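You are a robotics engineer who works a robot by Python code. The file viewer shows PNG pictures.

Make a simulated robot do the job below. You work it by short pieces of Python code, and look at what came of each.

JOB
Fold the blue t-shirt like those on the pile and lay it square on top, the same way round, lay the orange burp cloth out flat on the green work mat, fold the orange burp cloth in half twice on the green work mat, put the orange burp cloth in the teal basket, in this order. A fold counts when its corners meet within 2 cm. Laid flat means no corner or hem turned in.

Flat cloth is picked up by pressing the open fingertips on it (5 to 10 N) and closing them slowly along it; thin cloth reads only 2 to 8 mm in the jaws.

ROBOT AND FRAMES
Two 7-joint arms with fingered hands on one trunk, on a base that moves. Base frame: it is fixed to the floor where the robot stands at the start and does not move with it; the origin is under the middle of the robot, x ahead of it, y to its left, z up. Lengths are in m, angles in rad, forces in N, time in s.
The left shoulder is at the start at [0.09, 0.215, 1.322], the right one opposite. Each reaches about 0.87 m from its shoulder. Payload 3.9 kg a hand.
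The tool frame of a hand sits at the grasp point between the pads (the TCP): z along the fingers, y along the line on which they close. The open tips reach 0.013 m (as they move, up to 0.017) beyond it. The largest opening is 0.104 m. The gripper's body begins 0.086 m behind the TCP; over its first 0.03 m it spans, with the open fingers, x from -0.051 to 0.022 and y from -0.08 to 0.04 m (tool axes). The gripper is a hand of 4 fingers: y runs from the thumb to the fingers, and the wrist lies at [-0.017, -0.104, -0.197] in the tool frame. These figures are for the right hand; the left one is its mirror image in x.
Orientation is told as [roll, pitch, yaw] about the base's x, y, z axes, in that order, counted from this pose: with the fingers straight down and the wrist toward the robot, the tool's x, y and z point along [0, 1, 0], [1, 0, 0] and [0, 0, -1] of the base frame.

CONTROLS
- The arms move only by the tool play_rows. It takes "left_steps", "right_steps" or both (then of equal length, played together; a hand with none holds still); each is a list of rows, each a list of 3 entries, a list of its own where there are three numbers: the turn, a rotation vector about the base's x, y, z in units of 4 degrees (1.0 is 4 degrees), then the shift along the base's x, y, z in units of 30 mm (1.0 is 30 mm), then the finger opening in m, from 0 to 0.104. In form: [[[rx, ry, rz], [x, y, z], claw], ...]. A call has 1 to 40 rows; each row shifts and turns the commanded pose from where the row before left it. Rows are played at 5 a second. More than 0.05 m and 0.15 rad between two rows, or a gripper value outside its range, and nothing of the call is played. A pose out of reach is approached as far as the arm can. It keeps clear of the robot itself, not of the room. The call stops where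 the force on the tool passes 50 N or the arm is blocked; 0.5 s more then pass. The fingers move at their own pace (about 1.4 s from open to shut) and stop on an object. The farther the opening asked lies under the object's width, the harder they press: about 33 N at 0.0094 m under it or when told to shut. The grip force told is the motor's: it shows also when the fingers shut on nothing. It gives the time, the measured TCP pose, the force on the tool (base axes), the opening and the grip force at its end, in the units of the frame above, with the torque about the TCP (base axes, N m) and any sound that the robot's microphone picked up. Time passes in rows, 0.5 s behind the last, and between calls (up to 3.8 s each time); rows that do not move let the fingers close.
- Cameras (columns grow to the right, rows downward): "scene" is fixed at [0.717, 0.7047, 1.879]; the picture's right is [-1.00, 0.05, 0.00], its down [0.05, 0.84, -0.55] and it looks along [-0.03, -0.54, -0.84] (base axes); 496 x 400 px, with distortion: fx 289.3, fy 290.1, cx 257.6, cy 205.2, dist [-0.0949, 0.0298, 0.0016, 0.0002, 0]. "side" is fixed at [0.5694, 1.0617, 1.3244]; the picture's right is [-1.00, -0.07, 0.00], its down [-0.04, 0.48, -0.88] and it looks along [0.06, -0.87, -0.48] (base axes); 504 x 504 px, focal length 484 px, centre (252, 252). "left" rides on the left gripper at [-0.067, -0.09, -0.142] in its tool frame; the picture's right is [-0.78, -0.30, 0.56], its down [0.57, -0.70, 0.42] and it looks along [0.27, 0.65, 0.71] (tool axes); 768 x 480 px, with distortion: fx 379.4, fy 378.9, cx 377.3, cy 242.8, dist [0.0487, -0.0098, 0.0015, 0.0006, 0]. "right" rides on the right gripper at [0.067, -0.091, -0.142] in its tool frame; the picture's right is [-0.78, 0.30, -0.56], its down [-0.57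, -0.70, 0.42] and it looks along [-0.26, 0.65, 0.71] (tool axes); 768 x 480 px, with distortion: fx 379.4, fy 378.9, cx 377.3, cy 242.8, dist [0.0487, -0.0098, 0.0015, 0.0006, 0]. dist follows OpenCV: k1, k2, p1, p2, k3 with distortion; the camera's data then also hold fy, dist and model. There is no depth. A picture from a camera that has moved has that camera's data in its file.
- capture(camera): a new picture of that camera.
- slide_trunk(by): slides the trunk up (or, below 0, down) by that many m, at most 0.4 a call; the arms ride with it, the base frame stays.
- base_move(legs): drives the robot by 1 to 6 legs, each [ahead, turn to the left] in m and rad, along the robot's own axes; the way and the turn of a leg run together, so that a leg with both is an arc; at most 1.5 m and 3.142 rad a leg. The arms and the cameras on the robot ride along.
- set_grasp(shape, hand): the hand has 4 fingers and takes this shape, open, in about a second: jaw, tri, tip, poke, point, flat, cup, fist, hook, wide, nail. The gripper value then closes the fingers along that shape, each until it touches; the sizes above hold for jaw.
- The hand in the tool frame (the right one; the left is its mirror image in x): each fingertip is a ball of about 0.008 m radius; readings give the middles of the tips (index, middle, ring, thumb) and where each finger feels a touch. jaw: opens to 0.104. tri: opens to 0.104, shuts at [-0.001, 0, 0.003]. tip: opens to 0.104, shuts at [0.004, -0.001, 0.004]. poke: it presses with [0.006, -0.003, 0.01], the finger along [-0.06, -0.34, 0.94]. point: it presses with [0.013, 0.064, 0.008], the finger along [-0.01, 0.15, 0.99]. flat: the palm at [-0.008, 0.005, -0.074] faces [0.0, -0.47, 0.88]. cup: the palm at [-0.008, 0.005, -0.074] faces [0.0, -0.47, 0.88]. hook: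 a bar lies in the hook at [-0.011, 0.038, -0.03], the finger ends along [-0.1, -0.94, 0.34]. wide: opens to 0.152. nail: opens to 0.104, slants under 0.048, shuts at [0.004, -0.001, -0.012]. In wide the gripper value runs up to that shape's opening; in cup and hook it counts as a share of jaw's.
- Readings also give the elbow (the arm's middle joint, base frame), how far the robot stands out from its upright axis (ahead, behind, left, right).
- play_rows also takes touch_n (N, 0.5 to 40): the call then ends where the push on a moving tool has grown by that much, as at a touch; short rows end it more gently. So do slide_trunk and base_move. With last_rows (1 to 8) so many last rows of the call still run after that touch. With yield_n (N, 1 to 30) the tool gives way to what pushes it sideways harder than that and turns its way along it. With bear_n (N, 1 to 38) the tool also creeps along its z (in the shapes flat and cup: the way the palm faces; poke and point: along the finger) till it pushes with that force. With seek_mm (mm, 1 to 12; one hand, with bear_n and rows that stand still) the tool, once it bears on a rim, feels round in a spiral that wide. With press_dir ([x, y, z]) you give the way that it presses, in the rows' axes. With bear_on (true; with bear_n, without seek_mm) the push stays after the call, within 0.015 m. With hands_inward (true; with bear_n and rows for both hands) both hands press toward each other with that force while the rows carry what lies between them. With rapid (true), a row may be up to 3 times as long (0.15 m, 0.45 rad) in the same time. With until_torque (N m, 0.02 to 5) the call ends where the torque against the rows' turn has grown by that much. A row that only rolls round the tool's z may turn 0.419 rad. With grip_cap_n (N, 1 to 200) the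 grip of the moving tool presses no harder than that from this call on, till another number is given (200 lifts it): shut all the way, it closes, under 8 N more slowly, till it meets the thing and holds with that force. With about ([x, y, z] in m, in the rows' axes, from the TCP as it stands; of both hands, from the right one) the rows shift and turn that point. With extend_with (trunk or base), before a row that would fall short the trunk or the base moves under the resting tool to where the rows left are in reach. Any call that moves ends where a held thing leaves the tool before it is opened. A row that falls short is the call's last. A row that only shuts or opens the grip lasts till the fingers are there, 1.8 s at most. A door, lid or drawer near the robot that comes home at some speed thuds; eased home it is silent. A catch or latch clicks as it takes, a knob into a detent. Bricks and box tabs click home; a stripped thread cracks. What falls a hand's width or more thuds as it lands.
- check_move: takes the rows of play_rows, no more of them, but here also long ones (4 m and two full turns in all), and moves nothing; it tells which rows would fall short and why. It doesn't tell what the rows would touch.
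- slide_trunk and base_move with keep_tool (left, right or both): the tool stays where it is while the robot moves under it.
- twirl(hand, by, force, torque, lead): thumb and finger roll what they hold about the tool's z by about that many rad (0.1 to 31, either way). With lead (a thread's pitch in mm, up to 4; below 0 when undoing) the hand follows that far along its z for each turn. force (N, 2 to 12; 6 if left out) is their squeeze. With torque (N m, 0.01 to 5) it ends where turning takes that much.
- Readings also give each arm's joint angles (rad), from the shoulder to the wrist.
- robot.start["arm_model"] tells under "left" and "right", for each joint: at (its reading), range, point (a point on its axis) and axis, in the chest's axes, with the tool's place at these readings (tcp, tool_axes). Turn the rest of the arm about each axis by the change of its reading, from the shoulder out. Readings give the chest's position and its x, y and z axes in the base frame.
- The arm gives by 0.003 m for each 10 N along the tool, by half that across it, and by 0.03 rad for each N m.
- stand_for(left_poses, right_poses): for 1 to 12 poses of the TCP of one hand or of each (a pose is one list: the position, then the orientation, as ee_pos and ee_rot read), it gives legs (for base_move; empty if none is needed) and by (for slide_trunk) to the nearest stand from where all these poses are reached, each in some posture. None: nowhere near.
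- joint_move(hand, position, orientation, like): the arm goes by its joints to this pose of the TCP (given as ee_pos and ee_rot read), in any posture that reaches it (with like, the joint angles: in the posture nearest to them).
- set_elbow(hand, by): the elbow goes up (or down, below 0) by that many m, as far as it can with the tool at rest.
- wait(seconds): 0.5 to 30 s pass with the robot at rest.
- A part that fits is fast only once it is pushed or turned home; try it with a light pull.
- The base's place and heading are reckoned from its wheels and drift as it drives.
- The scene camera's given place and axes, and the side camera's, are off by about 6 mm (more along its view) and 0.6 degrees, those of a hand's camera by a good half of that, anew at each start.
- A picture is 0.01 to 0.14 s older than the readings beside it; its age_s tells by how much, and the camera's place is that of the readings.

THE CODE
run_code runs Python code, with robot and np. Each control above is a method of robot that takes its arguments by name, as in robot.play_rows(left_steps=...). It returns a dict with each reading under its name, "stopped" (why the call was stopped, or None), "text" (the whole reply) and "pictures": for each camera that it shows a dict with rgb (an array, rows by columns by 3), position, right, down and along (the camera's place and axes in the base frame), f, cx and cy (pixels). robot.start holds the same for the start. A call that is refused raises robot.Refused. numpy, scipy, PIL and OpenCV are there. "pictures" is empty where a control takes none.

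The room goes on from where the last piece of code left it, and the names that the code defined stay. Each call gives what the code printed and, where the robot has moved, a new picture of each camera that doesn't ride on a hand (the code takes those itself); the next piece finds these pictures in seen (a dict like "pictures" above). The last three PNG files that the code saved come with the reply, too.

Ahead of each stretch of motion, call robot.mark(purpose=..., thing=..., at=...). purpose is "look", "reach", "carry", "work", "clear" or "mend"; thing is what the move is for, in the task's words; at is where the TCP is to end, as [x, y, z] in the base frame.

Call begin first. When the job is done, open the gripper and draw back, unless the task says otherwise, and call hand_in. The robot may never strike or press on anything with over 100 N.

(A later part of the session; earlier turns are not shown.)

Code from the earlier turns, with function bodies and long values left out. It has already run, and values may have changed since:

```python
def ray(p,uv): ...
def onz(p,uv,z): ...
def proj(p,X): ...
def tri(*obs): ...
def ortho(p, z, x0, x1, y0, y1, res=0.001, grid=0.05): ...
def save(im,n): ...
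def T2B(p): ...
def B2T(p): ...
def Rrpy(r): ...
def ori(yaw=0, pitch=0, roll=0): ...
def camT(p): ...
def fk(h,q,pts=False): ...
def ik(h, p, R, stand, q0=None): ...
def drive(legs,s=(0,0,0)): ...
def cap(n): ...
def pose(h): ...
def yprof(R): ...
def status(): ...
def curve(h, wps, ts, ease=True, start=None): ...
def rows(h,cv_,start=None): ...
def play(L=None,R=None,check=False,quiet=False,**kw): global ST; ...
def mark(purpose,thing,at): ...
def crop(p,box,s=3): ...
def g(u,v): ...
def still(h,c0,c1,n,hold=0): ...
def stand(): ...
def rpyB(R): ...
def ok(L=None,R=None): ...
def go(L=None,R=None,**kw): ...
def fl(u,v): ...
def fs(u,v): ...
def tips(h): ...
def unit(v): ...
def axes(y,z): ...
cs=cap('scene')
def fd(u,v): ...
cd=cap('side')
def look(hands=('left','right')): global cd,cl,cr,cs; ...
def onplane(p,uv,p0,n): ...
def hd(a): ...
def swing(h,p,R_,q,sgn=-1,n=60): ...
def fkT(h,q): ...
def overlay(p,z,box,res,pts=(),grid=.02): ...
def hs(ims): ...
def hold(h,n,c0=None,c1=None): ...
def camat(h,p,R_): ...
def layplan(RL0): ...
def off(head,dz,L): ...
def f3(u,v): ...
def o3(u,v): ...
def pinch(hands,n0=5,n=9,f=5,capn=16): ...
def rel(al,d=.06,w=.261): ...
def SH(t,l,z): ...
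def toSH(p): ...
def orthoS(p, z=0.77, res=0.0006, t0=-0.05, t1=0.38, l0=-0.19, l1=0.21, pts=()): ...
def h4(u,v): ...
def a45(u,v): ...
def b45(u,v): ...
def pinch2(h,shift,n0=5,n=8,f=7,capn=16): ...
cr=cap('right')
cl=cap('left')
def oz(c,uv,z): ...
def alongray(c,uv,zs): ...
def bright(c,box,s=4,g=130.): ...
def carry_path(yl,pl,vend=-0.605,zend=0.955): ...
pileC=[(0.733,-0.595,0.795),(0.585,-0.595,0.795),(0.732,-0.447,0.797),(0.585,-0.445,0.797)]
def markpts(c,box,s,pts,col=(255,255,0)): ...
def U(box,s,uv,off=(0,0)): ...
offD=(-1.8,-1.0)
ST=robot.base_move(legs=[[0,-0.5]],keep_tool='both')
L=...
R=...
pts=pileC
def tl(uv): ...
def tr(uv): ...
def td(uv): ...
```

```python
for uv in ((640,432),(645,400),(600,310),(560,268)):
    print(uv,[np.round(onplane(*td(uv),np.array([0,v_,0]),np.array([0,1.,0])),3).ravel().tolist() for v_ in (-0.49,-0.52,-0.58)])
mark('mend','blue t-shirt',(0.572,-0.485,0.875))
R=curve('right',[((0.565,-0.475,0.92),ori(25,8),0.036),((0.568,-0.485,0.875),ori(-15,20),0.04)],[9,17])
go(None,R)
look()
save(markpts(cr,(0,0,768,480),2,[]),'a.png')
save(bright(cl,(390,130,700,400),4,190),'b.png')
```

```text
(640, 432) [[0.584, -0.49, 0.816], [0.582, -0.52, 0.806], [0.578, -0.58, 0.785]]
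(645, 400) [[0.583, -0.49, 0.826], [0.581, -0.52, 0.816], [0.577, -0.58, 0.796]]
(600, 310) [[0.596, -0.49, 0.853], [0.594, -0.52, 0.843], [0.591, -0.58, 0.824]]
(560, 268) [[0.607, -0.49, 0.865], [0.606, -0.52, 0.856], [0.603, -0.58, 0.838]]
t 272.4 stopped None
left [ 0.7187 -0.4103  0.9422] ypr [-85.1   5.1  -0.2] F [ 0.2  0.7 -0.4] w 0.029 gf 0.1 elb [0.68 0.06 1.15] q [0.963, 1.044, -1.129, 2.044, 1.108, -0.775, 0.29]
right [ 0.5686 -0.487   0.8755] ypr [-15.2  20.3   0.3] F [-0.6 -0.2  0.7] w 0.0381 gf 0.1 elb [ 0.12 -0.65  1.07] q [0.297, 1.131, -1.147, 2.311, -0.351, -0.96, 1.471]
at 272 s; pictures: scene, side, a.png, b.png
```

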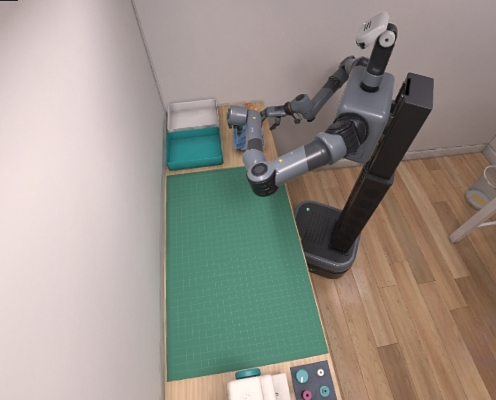

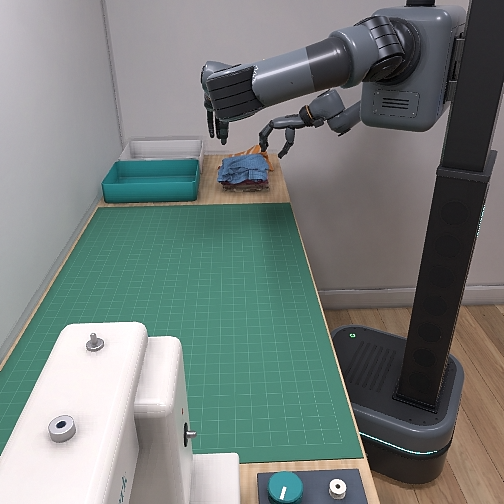

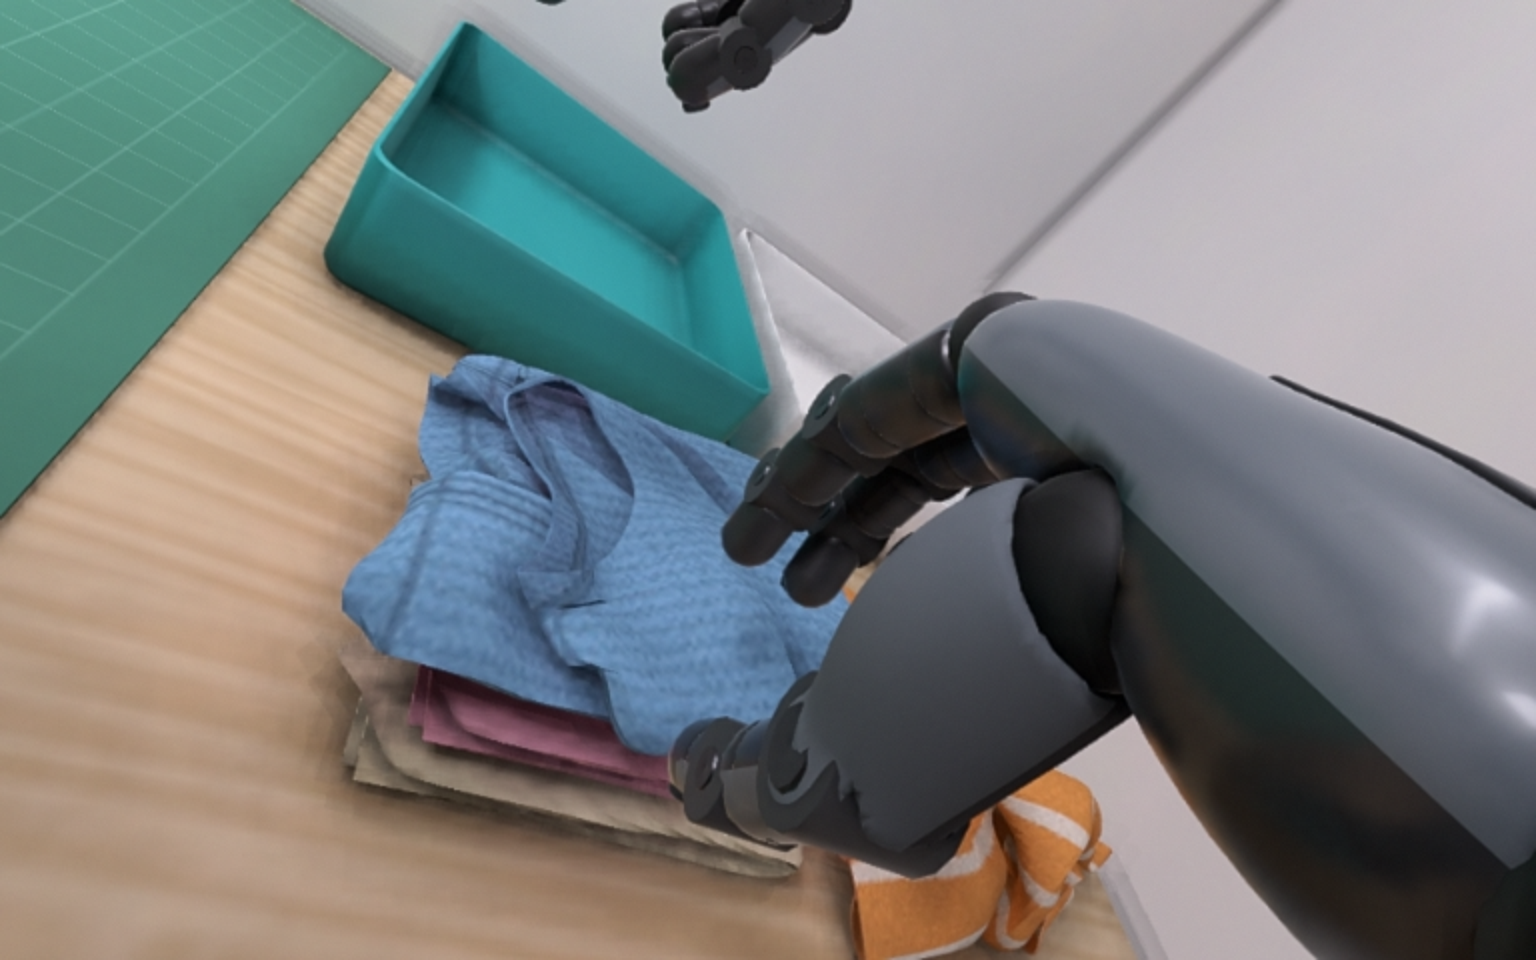

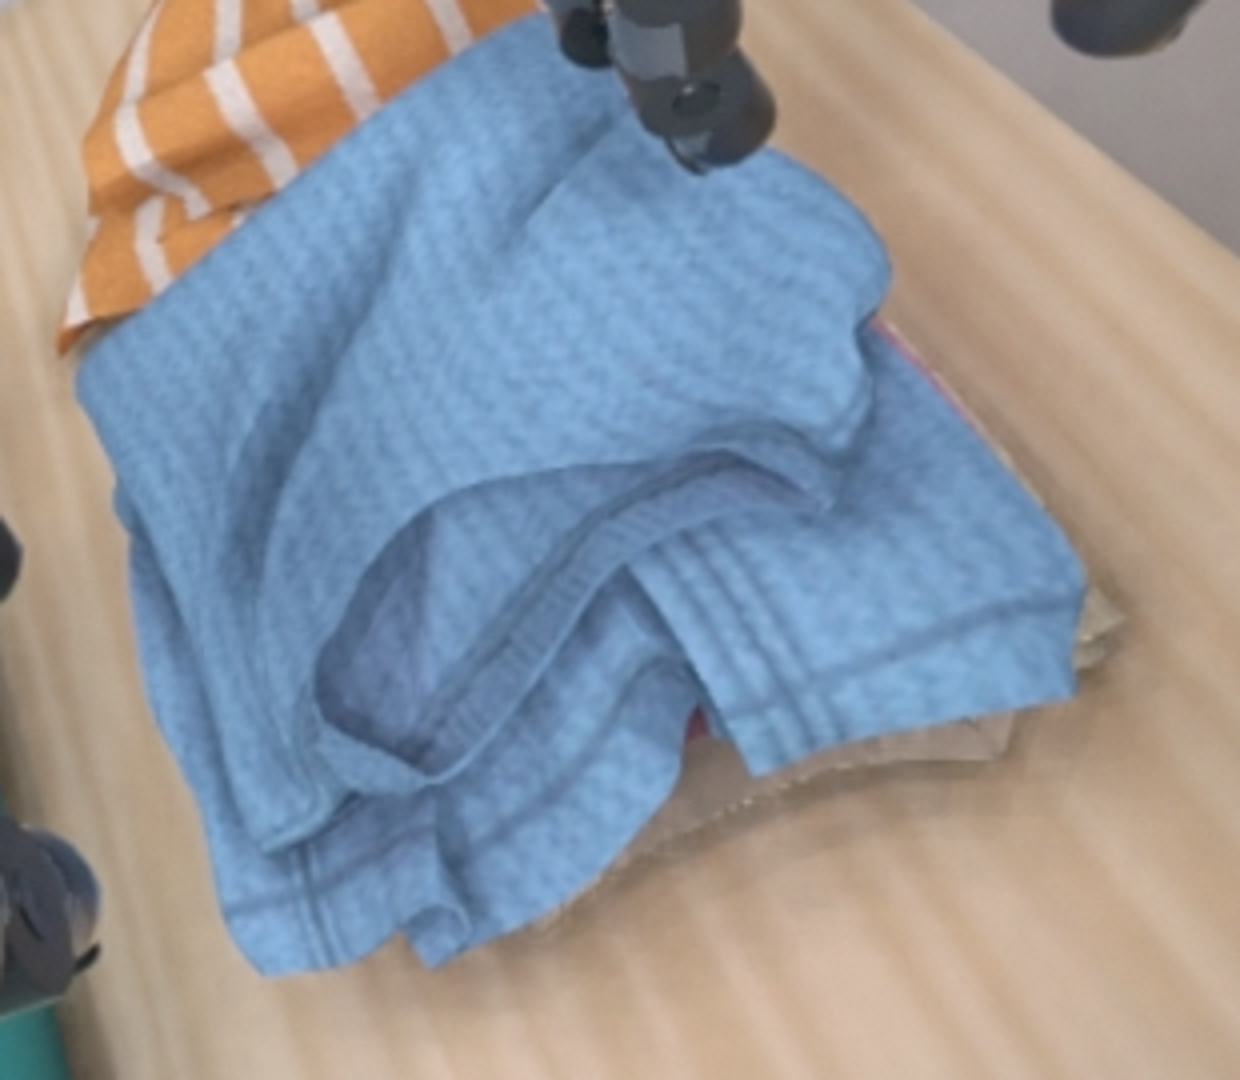

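```python
def tr2(uv): return (cr,U((0,0),2,uv))
for nm,a,b in (('near neck tip',(833,510),(518,572)),('kink',(845,440),(553,612)),('kink2',(860,335),(603,670)),('bulge',(890,270),(630,750)),('hem near corner',(1075,695),(345,597)),('hem stitch',(1083,590),(388,657)),('neck V',(425,510),(600,420)),('far neck',(432,782),(507,400)),('far shoulder',(268,852),(528,368)),('flap',(755,775),(413,490)),('hem far',(435,965),(432,378)),('crest',(600,150),(790,660))):
    print(nm,tri(tl(a),tr2(b)))
save(bright(cr,(160,240,440,440),5,230),'a.png')
save(hs([overlay(cl,0.825,(0.56,0.76,-0.63,-0.40),0.0004),overlay(cr,0.825,(0.56,0.76,-0.63,-0.40),0.0004)]),'c.png')
print(tips('right'))
```

```text
near neck tip (array([ 0.6152, -0.4512,  0.8233]), [array([2.9, 3.2]), array([ 4.7, -0.2])])
kink (array([ 0.607 , -0.4635,  0.8213]), [array([2.1, 2.3]), array([ 3.5, -0.2])])
kink2 (array([ 0.5945, -0.4815,  0.8195]), [array([1.8, 2.1]), array([ 3.3, -0.3])])
bulge (array([ 0.5812, -0.4992,  0.8066]), [array([1.7, 2.1]), array([ 3.3, -0.4])])
hem near corner (array([ 0.6027, -0.4151,  0.8059]), [array([5.8, 4.8]), array([ 8.2, -0.3])])
hem stitch (array([ 0.5917, -0.4304,  0.8024]), [array([5.7, 4.8]), array([ 8.4, -0.7])])
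neck V (array([ 0.6677, -0.4636,  0.8522]), [array([6.4, 8.5]), array([10.7, -0.8])])
far neck (array([ 0.6921, -0.4378,  0.824 ]), [array([3., 4.]), array([4.9, 0.1])])
far shoulder (array([ 0.7264, -0.4435,  0.8187]), [array([1.7, 2.5]), array([2.8, 0.1])])
flap (array([ 0.6469, -0.4217,  0.8091]), [array([4.9, 5.1]), array([7.2, 0. ])])
hem far (array([ 0.7081, -0.4155,  0.8073]), [array([3.6, 4.7]), array([5.5, 0.3])])
crest (array([ 0.6093, -0.5395,  0.835 ]), [array([-0.4, -0.8]), array([-1.1,  0.1])])
[[ 0.5968 -0.4852  0.8816]
 [ 0.592  -0.5051  0.882 ]
 [ 0.5848 -0.5247  0.8846]
 [ 0.5445 -0.4813  0.8631]]
at 272 s; pictures: a.png, c.png
```

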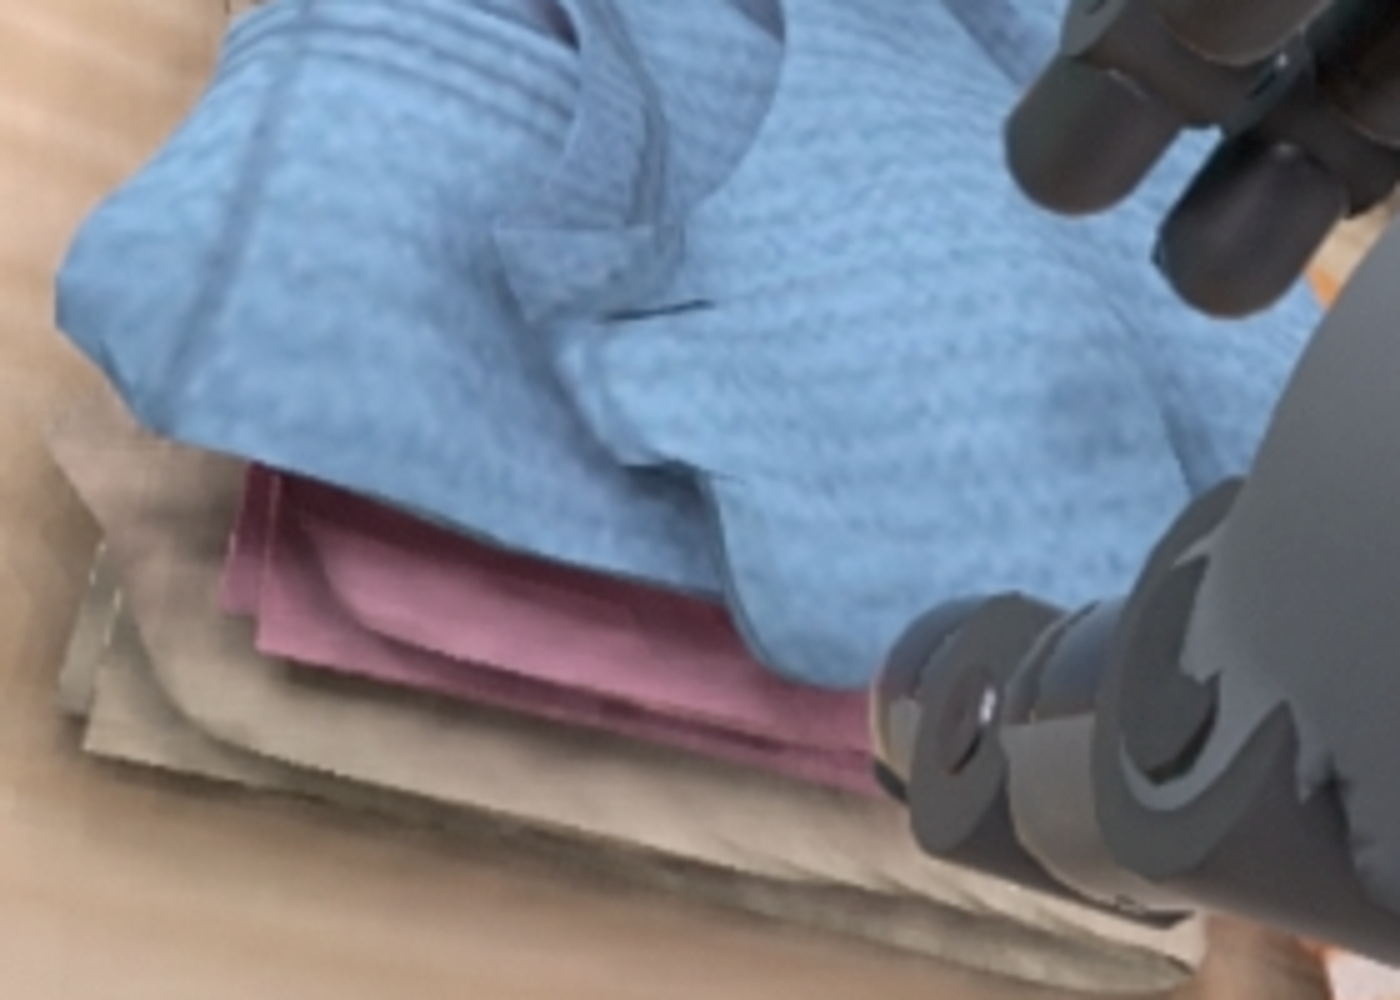

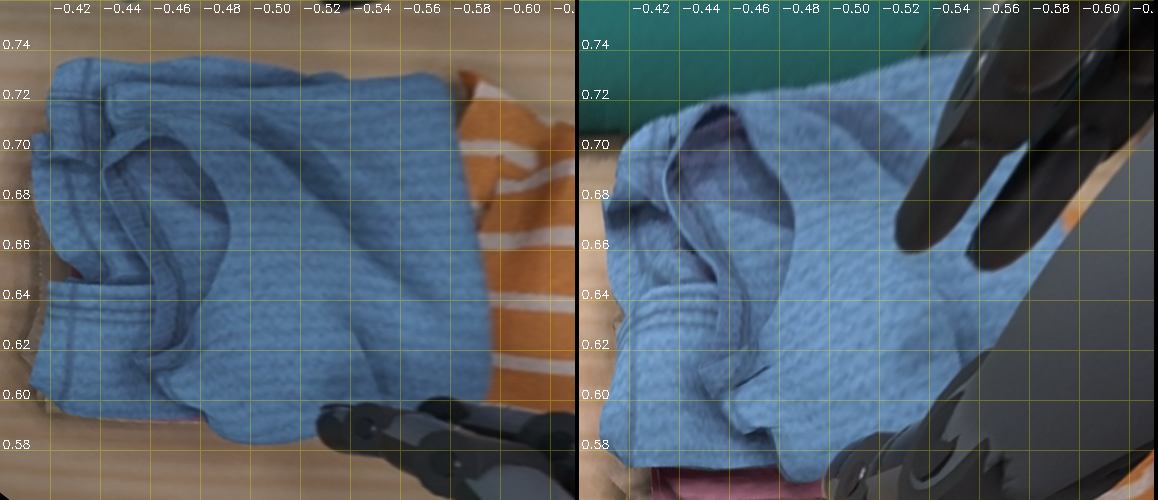

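```python
E=np.array([0.600,-0.473,0]);d=hd(-37)
mark('mend','blue t-shirt',E+0.02*d+[0,0,0.82])
R=curve('right',[(E+0.005*d+[0,0,0.85],ori(-34,22),0.042),(E+0.010*d+[0,0,0.826],ori(-37,22),0.042)],[5,9])
go(None,R)
look();print(tips('right'))
save(bright(cr,(200,200,520,460),4,230),'a.png')
save(bright(cl,(390,130,700,400),4,190),'b.png')
```

```text
t 274.6 stopped None
left [ 0.7187 -0.4102  0.9422] ypr [-85.1   5.1  -0.2] F [-0.5 -0.8  0. ] w 0.029 gf 0.1 elb [0.68 0.06 1.16] q [0.963, 1.044, -1.129, 2.042, 1.108, -0.773, 0.29]
right [ 0.6082 -0.4787  0.8266] ypr [-37.1  21.5   0.3] F [0.5 0.3 0.2] w 0.0396 gf 0.1 elb [ 0.18 -0.59  0.99] q [0.326, 0.714, -1.208, 2.004, -0.494, -1.347, 1.607]
[[ 0.6359 -0.4885  0.8326]
 [ 0.6231 -0.504   0.8337]
 [ 0.6099 -0.5204  0.8374]
 [ 0.587  -0.4637  0.8128]]
at 275 s; pictures: scene, side, a.png, b.png
```

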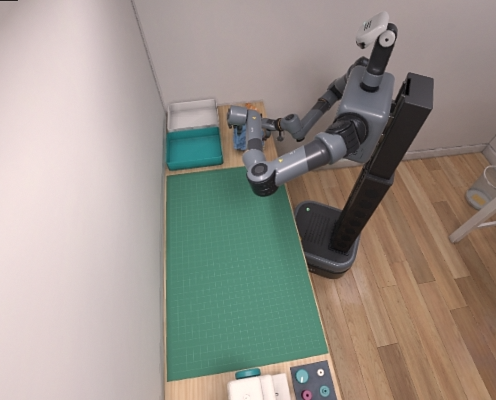

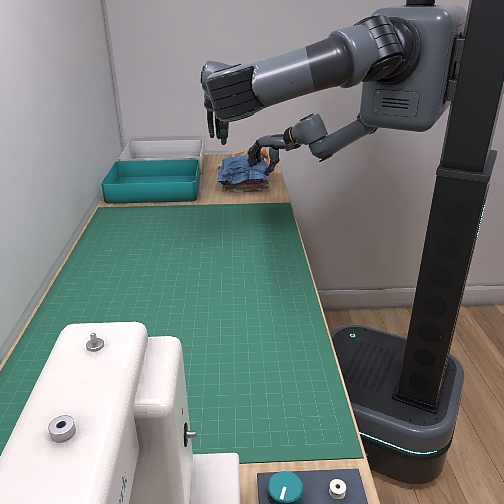

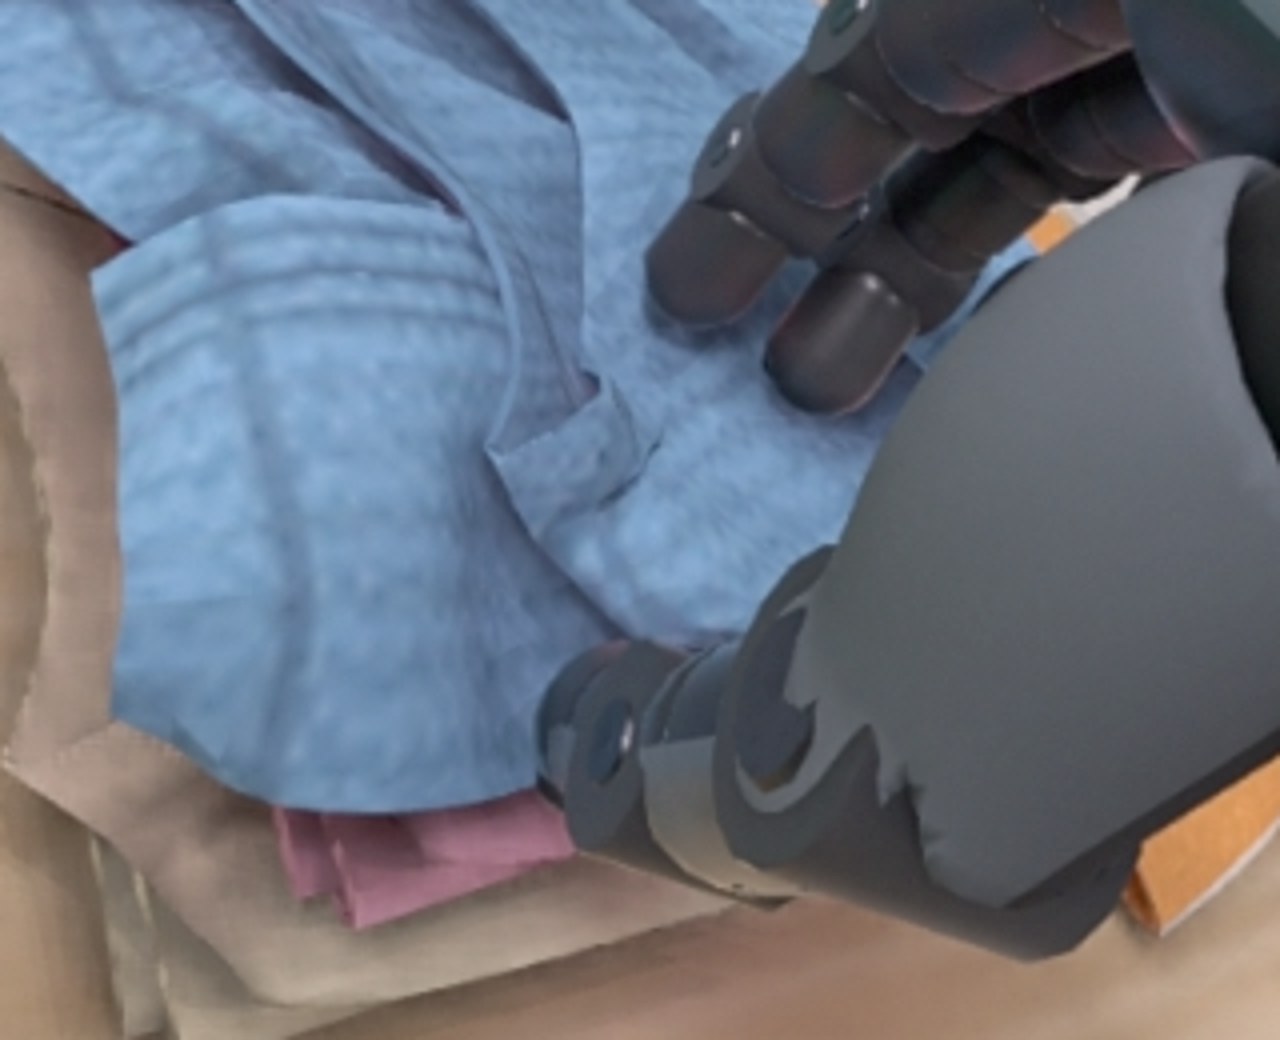

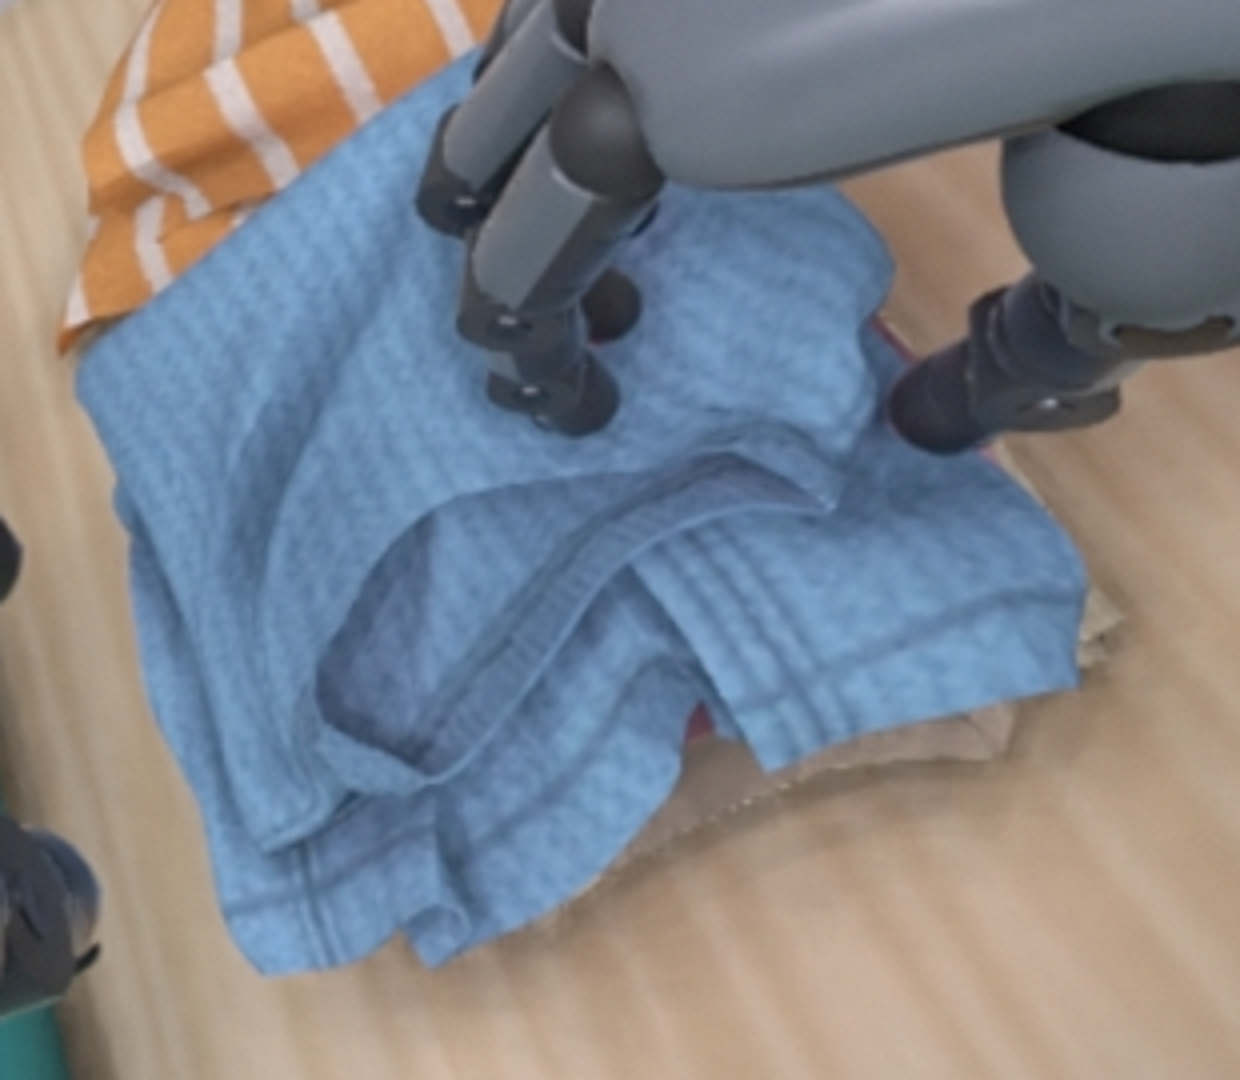

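```python
R=curve('right',[(E+0.011*d+[0,0,0.823],ori(-37,20),0.036),(E+0.017*d+[0,0,0.818],ori(-37,20),0.0),(None,None,0)],[2,9,11],ease=False)
play(None,R,grip_cap_n=12)
look();print(tips('right'),ST['right_fingertips'])
save(bright(cr,(200,200,520,460),4,230),'a.png')
save(bright(cl,(390,130,700,400),4,190),'b.png')
```

```text
t 277.3 stopped None
left [ 0.7186 -0.4101  0.9423] ypr [-85.1   5.1  -0.2] F [ 0.9  0.2 -0.5] w 0.029 gf 0.0 elb [0.68 0.06 1.16] q [0.963, 1.044, -1.129, 2.042, 1.108, -0.773, 0.29]
right [ 0.6102 -0.4819  0.8173] ypr [-36.8  20.3  -0.3] F [-0.3  0.3  1. ] w 0.0091 gf 12.4 elb [ 0.19 -0.59  0.99] q [0.335, 0.703, -1.201, 1.977, -0.464, -1.337, 1.592]
[[ 0.625  -0.4835  0.8182]
 [ 0.6129 -0.4982  0.8186]
 [ 0.598  -0.5096  0.82  ]
 [ 0.6062 -0.4778  0.8137]] [[0.0076, 0.0123, 0.0036], [-0.0114, 0.0116, 0.003], [-0.0295, 0.0073, 0.0], [0.0009, -0.0066, 0.0014]]
at 277 s; pictures: scene, side, a.png, b.png
```

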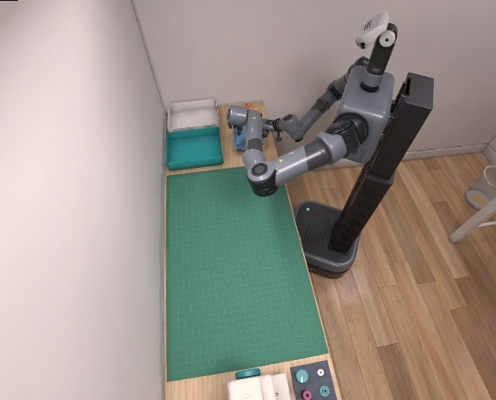

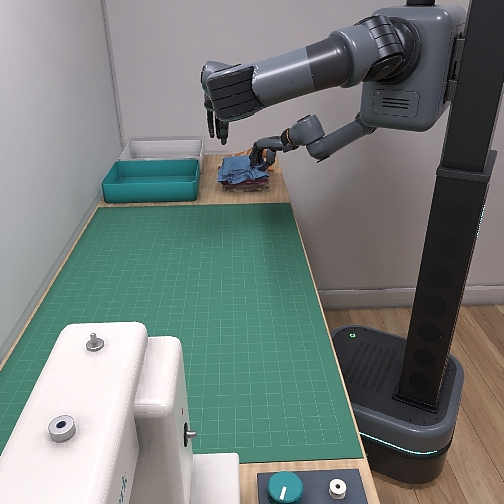

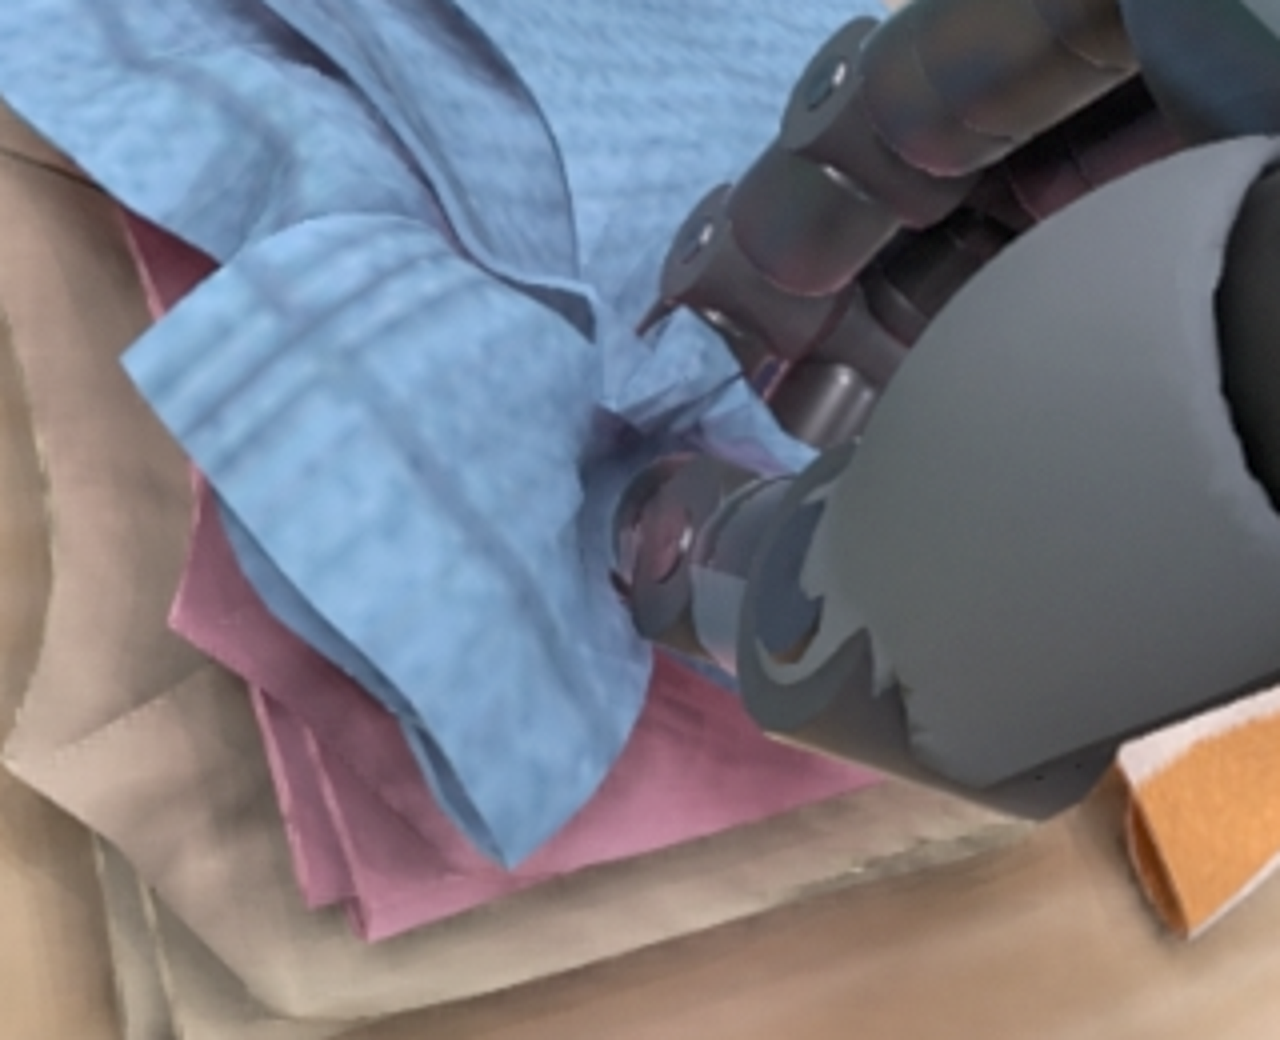

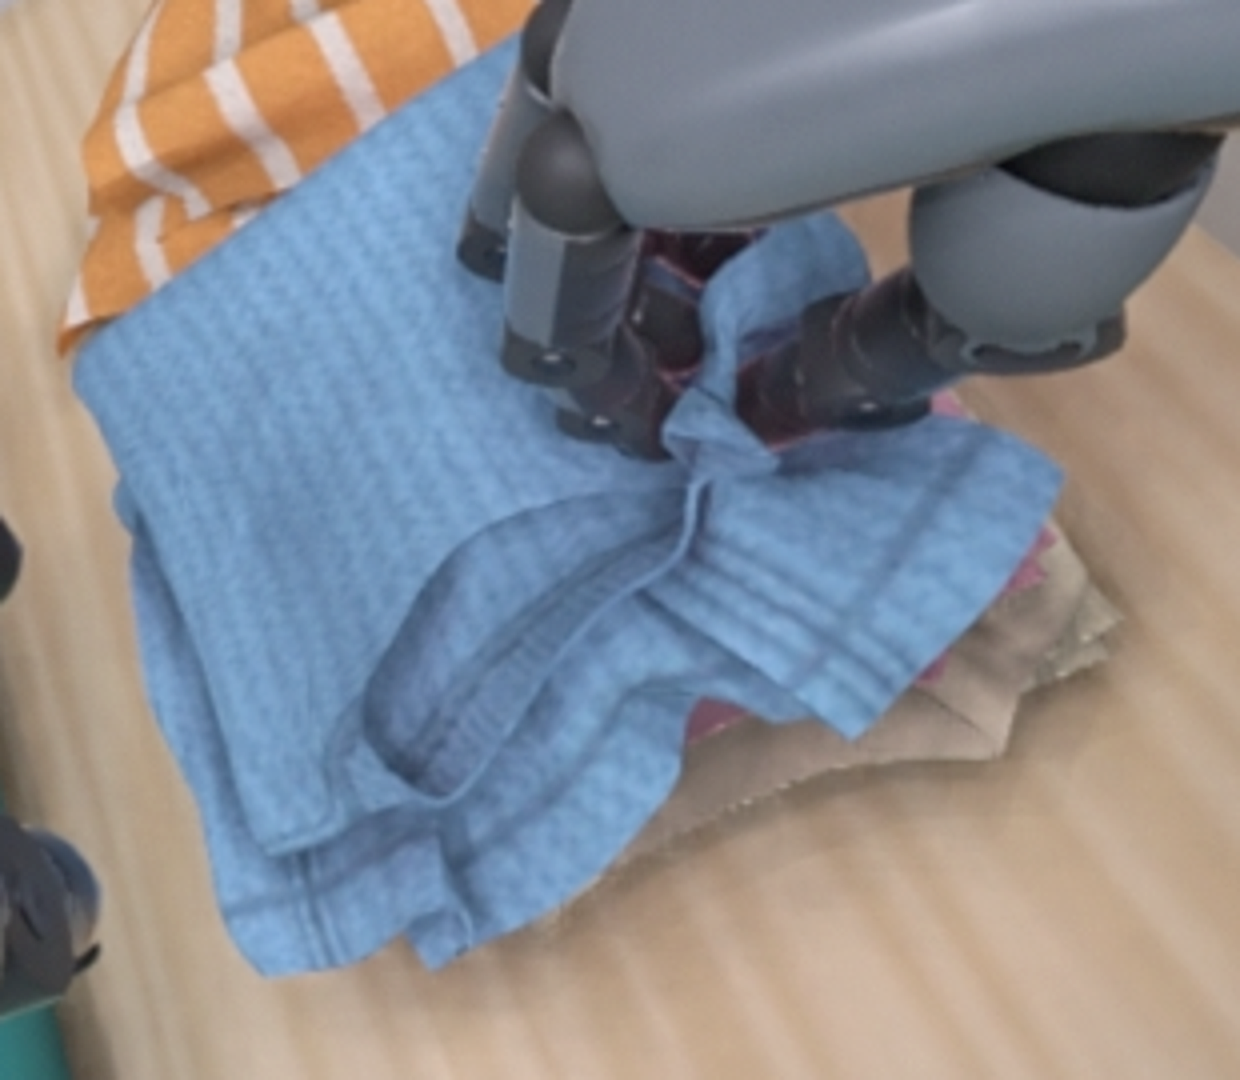

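```python
p,R_=pose('right')
mark('mend','blue t-shirt',p+[0,0.003,0.018])
go(None,curve('right',[(p+[0.001,0.003,0.018],R_,0)],[4]))
look();print(tips('right'),ST['right_fingertips'])
save(bright(cr,(200,200,520,460),4,230),'a.png')
save(bright(cl,(390,130,700,400),4,190),'b.png')
```

```text
t 278.6 stopped None
left [ 0.7188 -0.4103  0.9423] ypr [-85.1   5.1  -0.2] F [-0.2  1.  -0.5] w 0.029 gf 0.0 elb [0.68 0.06 1.16] q [0.963, 1.044, -1.129, 2.042, 1.108, -0.775, 0.29]
right [ 0.6135 -0.4794  0.8345] ypr [-36.8  20.3  -0.3] F [-0.1 -0.2  0.1] w 0.0078 gf 12.1 elb [ 0.19 -0.59  0.99] q [0.342, 0.702, -1.182, 2.019, -0.442, -1.372, 1.557]
[[ 0.6272 -0.4802  0.8349]
 [ 0.6152 -0.4942  0.8357]
 [ 0.6001 -0.5066  0.8361]
 [ 0.6095 -0.4753  0.8309]] [[0.0076, 0.0109, 0.0036], [-0.0108, 0.01, 0.0025], [-0.0298, 0.0058, 0.0006], [0.0009, -0.0066, 0.0014]]
at 279 s; pictures: scene, side, a.png, b.png
```

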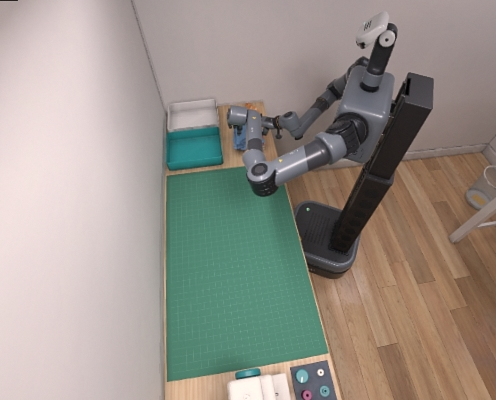

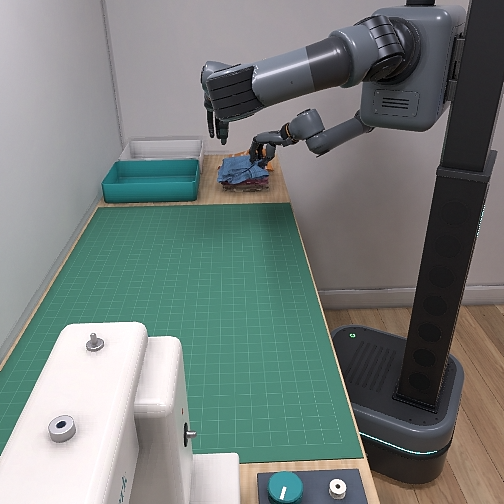

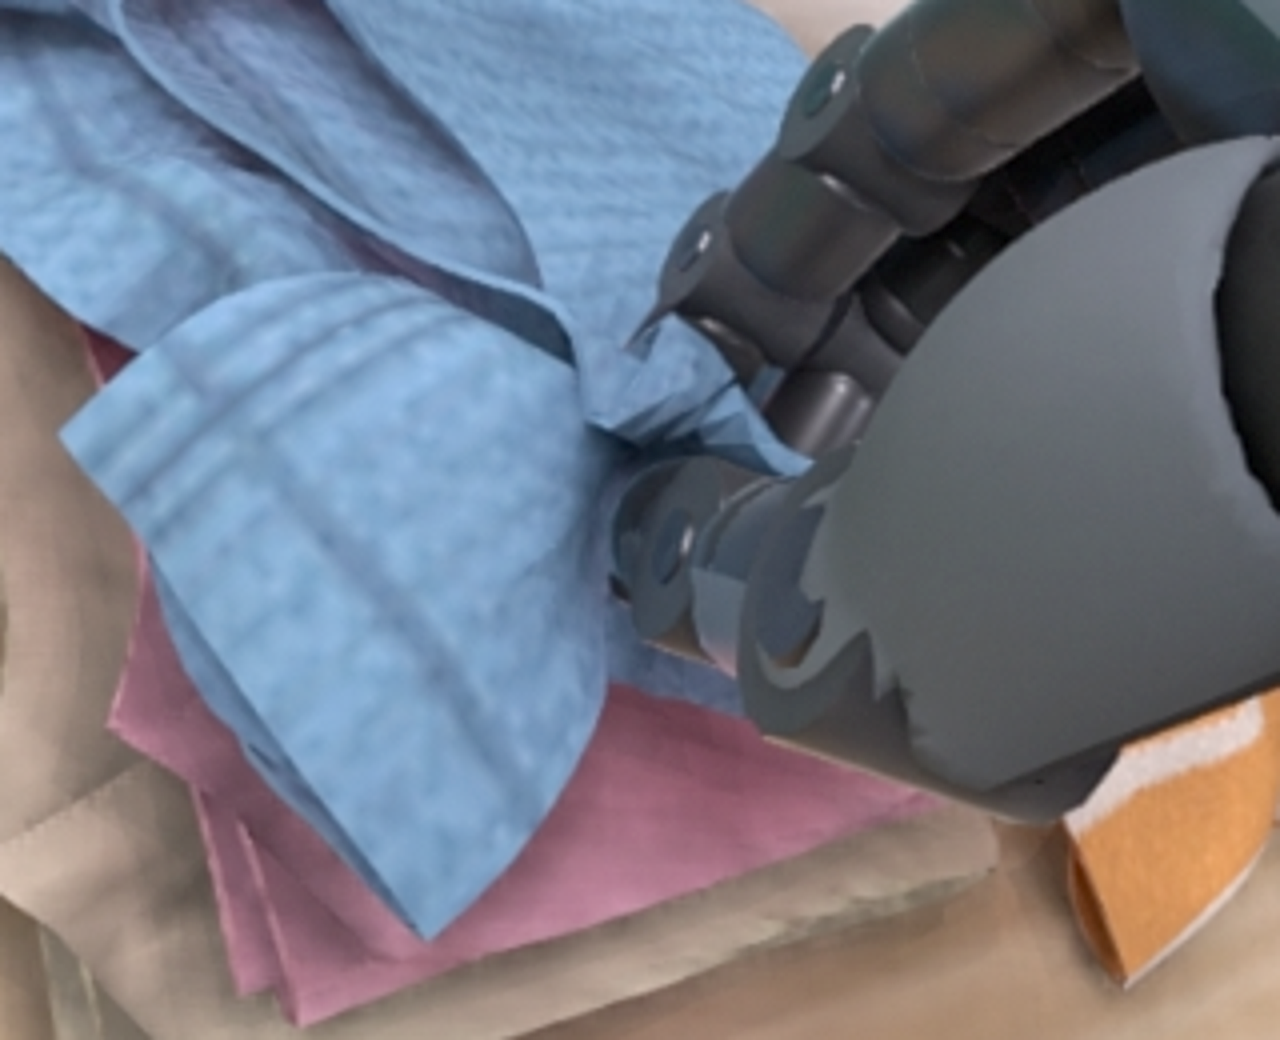

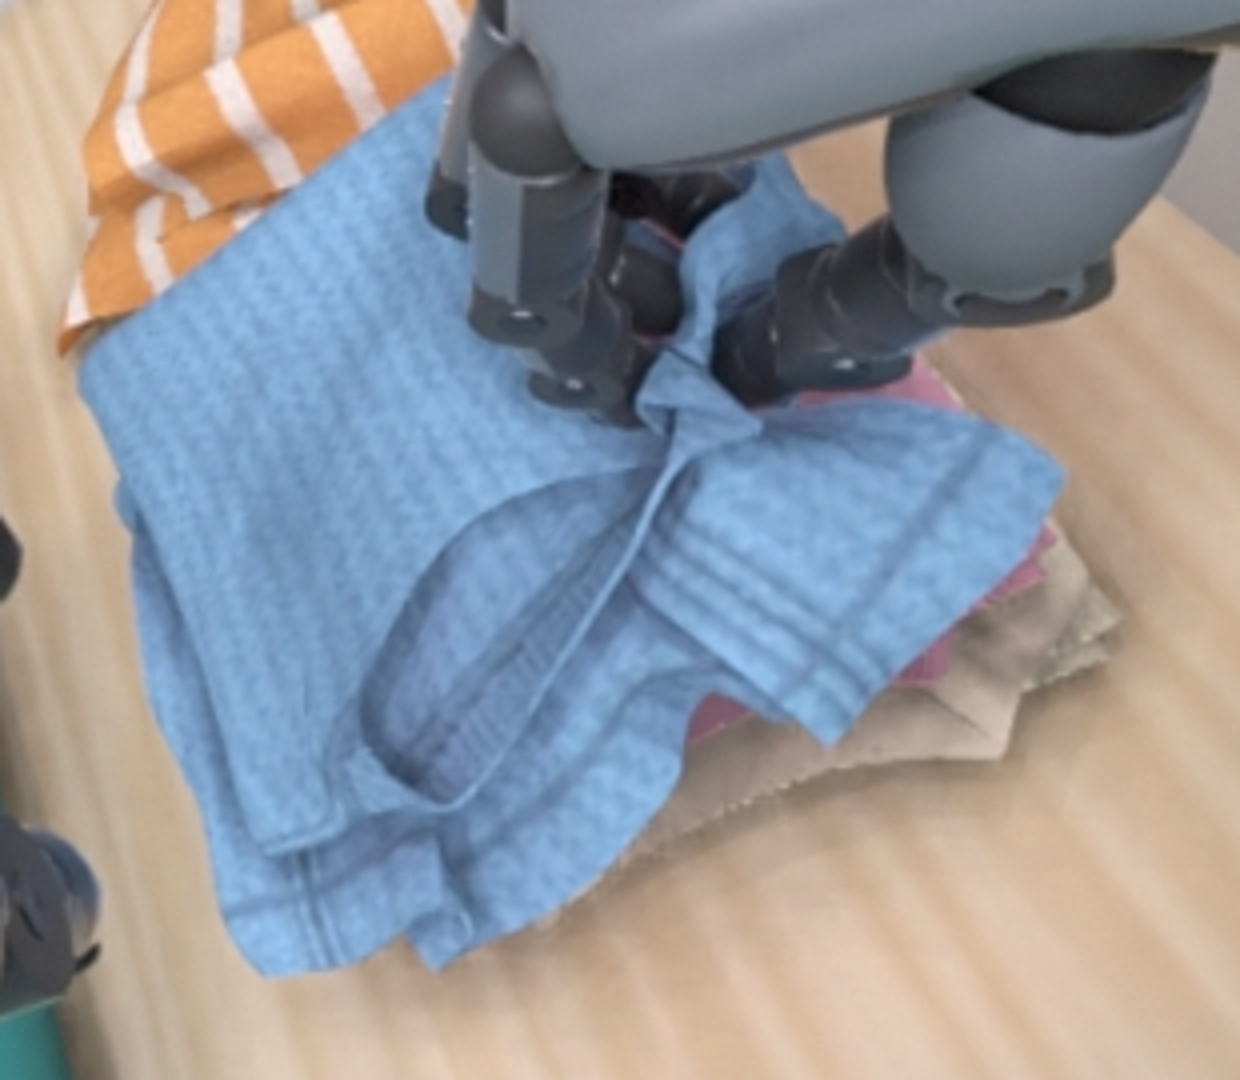

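```python
P1=np.array([0.614,-0.458,0.833])
mark('mend','blue t-shirt',P1)
R=curve('right',[(P1+[0,-0.008,0.003],R_,0),(P1+[0,0,-0.003],ori(-37,18),0),(P1-0.016*d+[0,0,0.0],ori(-37,10),0.03),(P1-0.024*d+[0,0,0.003],ori(-37,10),0.034)],[3,6,11,13])
go(None,R)
mark('clear','blue t-shirt',(0.56,-0.52,0.92))
p,R_=pose('right')
go(None,curve('right',[(p+[-0.004,0,0.035],R_,0.036),((0.56,-0.53,0.925),ori(-35,5),0.04)],[3,9]))
look()
save(crop(cr,(0,0,768,480),2),'a.png')
save(bright(cl,(390,130,700,400),4,190),'b.png')
save(hs([overlay(cl,0.82,(0.56,0.76,-0.63,-0.40),0.0004),overlay(cr,0.82,(0.56,0.76,-0.63,-0.40),0.0004),markpts(cd,(210,135,280,200),7.7,[])[:500]]),'c.png')
```

```text
t 281.5 stopped None
left [ 0.7186 -0.4101  0.9423] ypr [-85.1   5.1  -0.2] F [-0.6  0.2  0.2] w 0.029 gf 0.1 elb [0.68 0.06 1.16] q [0.963, 1.044, -1.129, 2.042, 1.108, -0.773, 0.29]
right [ 0.595  -0.4412  0.8367] ypr [-37.    9.7   0.1] F [1.  0.1 0.2] w 0.0343 gf 0.1 elb [ 0.2  -0.58  0.98] q [0.339, 0.639, -1.159, 2.105, -0.26, -1.499, 1.457]
t 283.8 stopped None
left [ 0.7188 -0.4101  0.9422] ypr [-85.1   5.1  -0.2] F [0.5 0.7 0.7] w 0.029 gf 0.0 elb [0.68 0.06 1.16] q [0.963, 1.044, -1.129, 2.042, 1.107, -0.773, 0.29]
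right [ 0.5591 -0.5311  0.9255] ypr [-35.2   5.3   0.1] F [-0.1 -0.7  1.1] w 0.0398 gf 0.0 elb [ 0.15 -0.63  1.03] q [0.283, 0.918, -0.798, 2.396, 0.134, -1.513, 1.241]
at 284 s; pictures: scene, side, a.png, b.png, c.png
```

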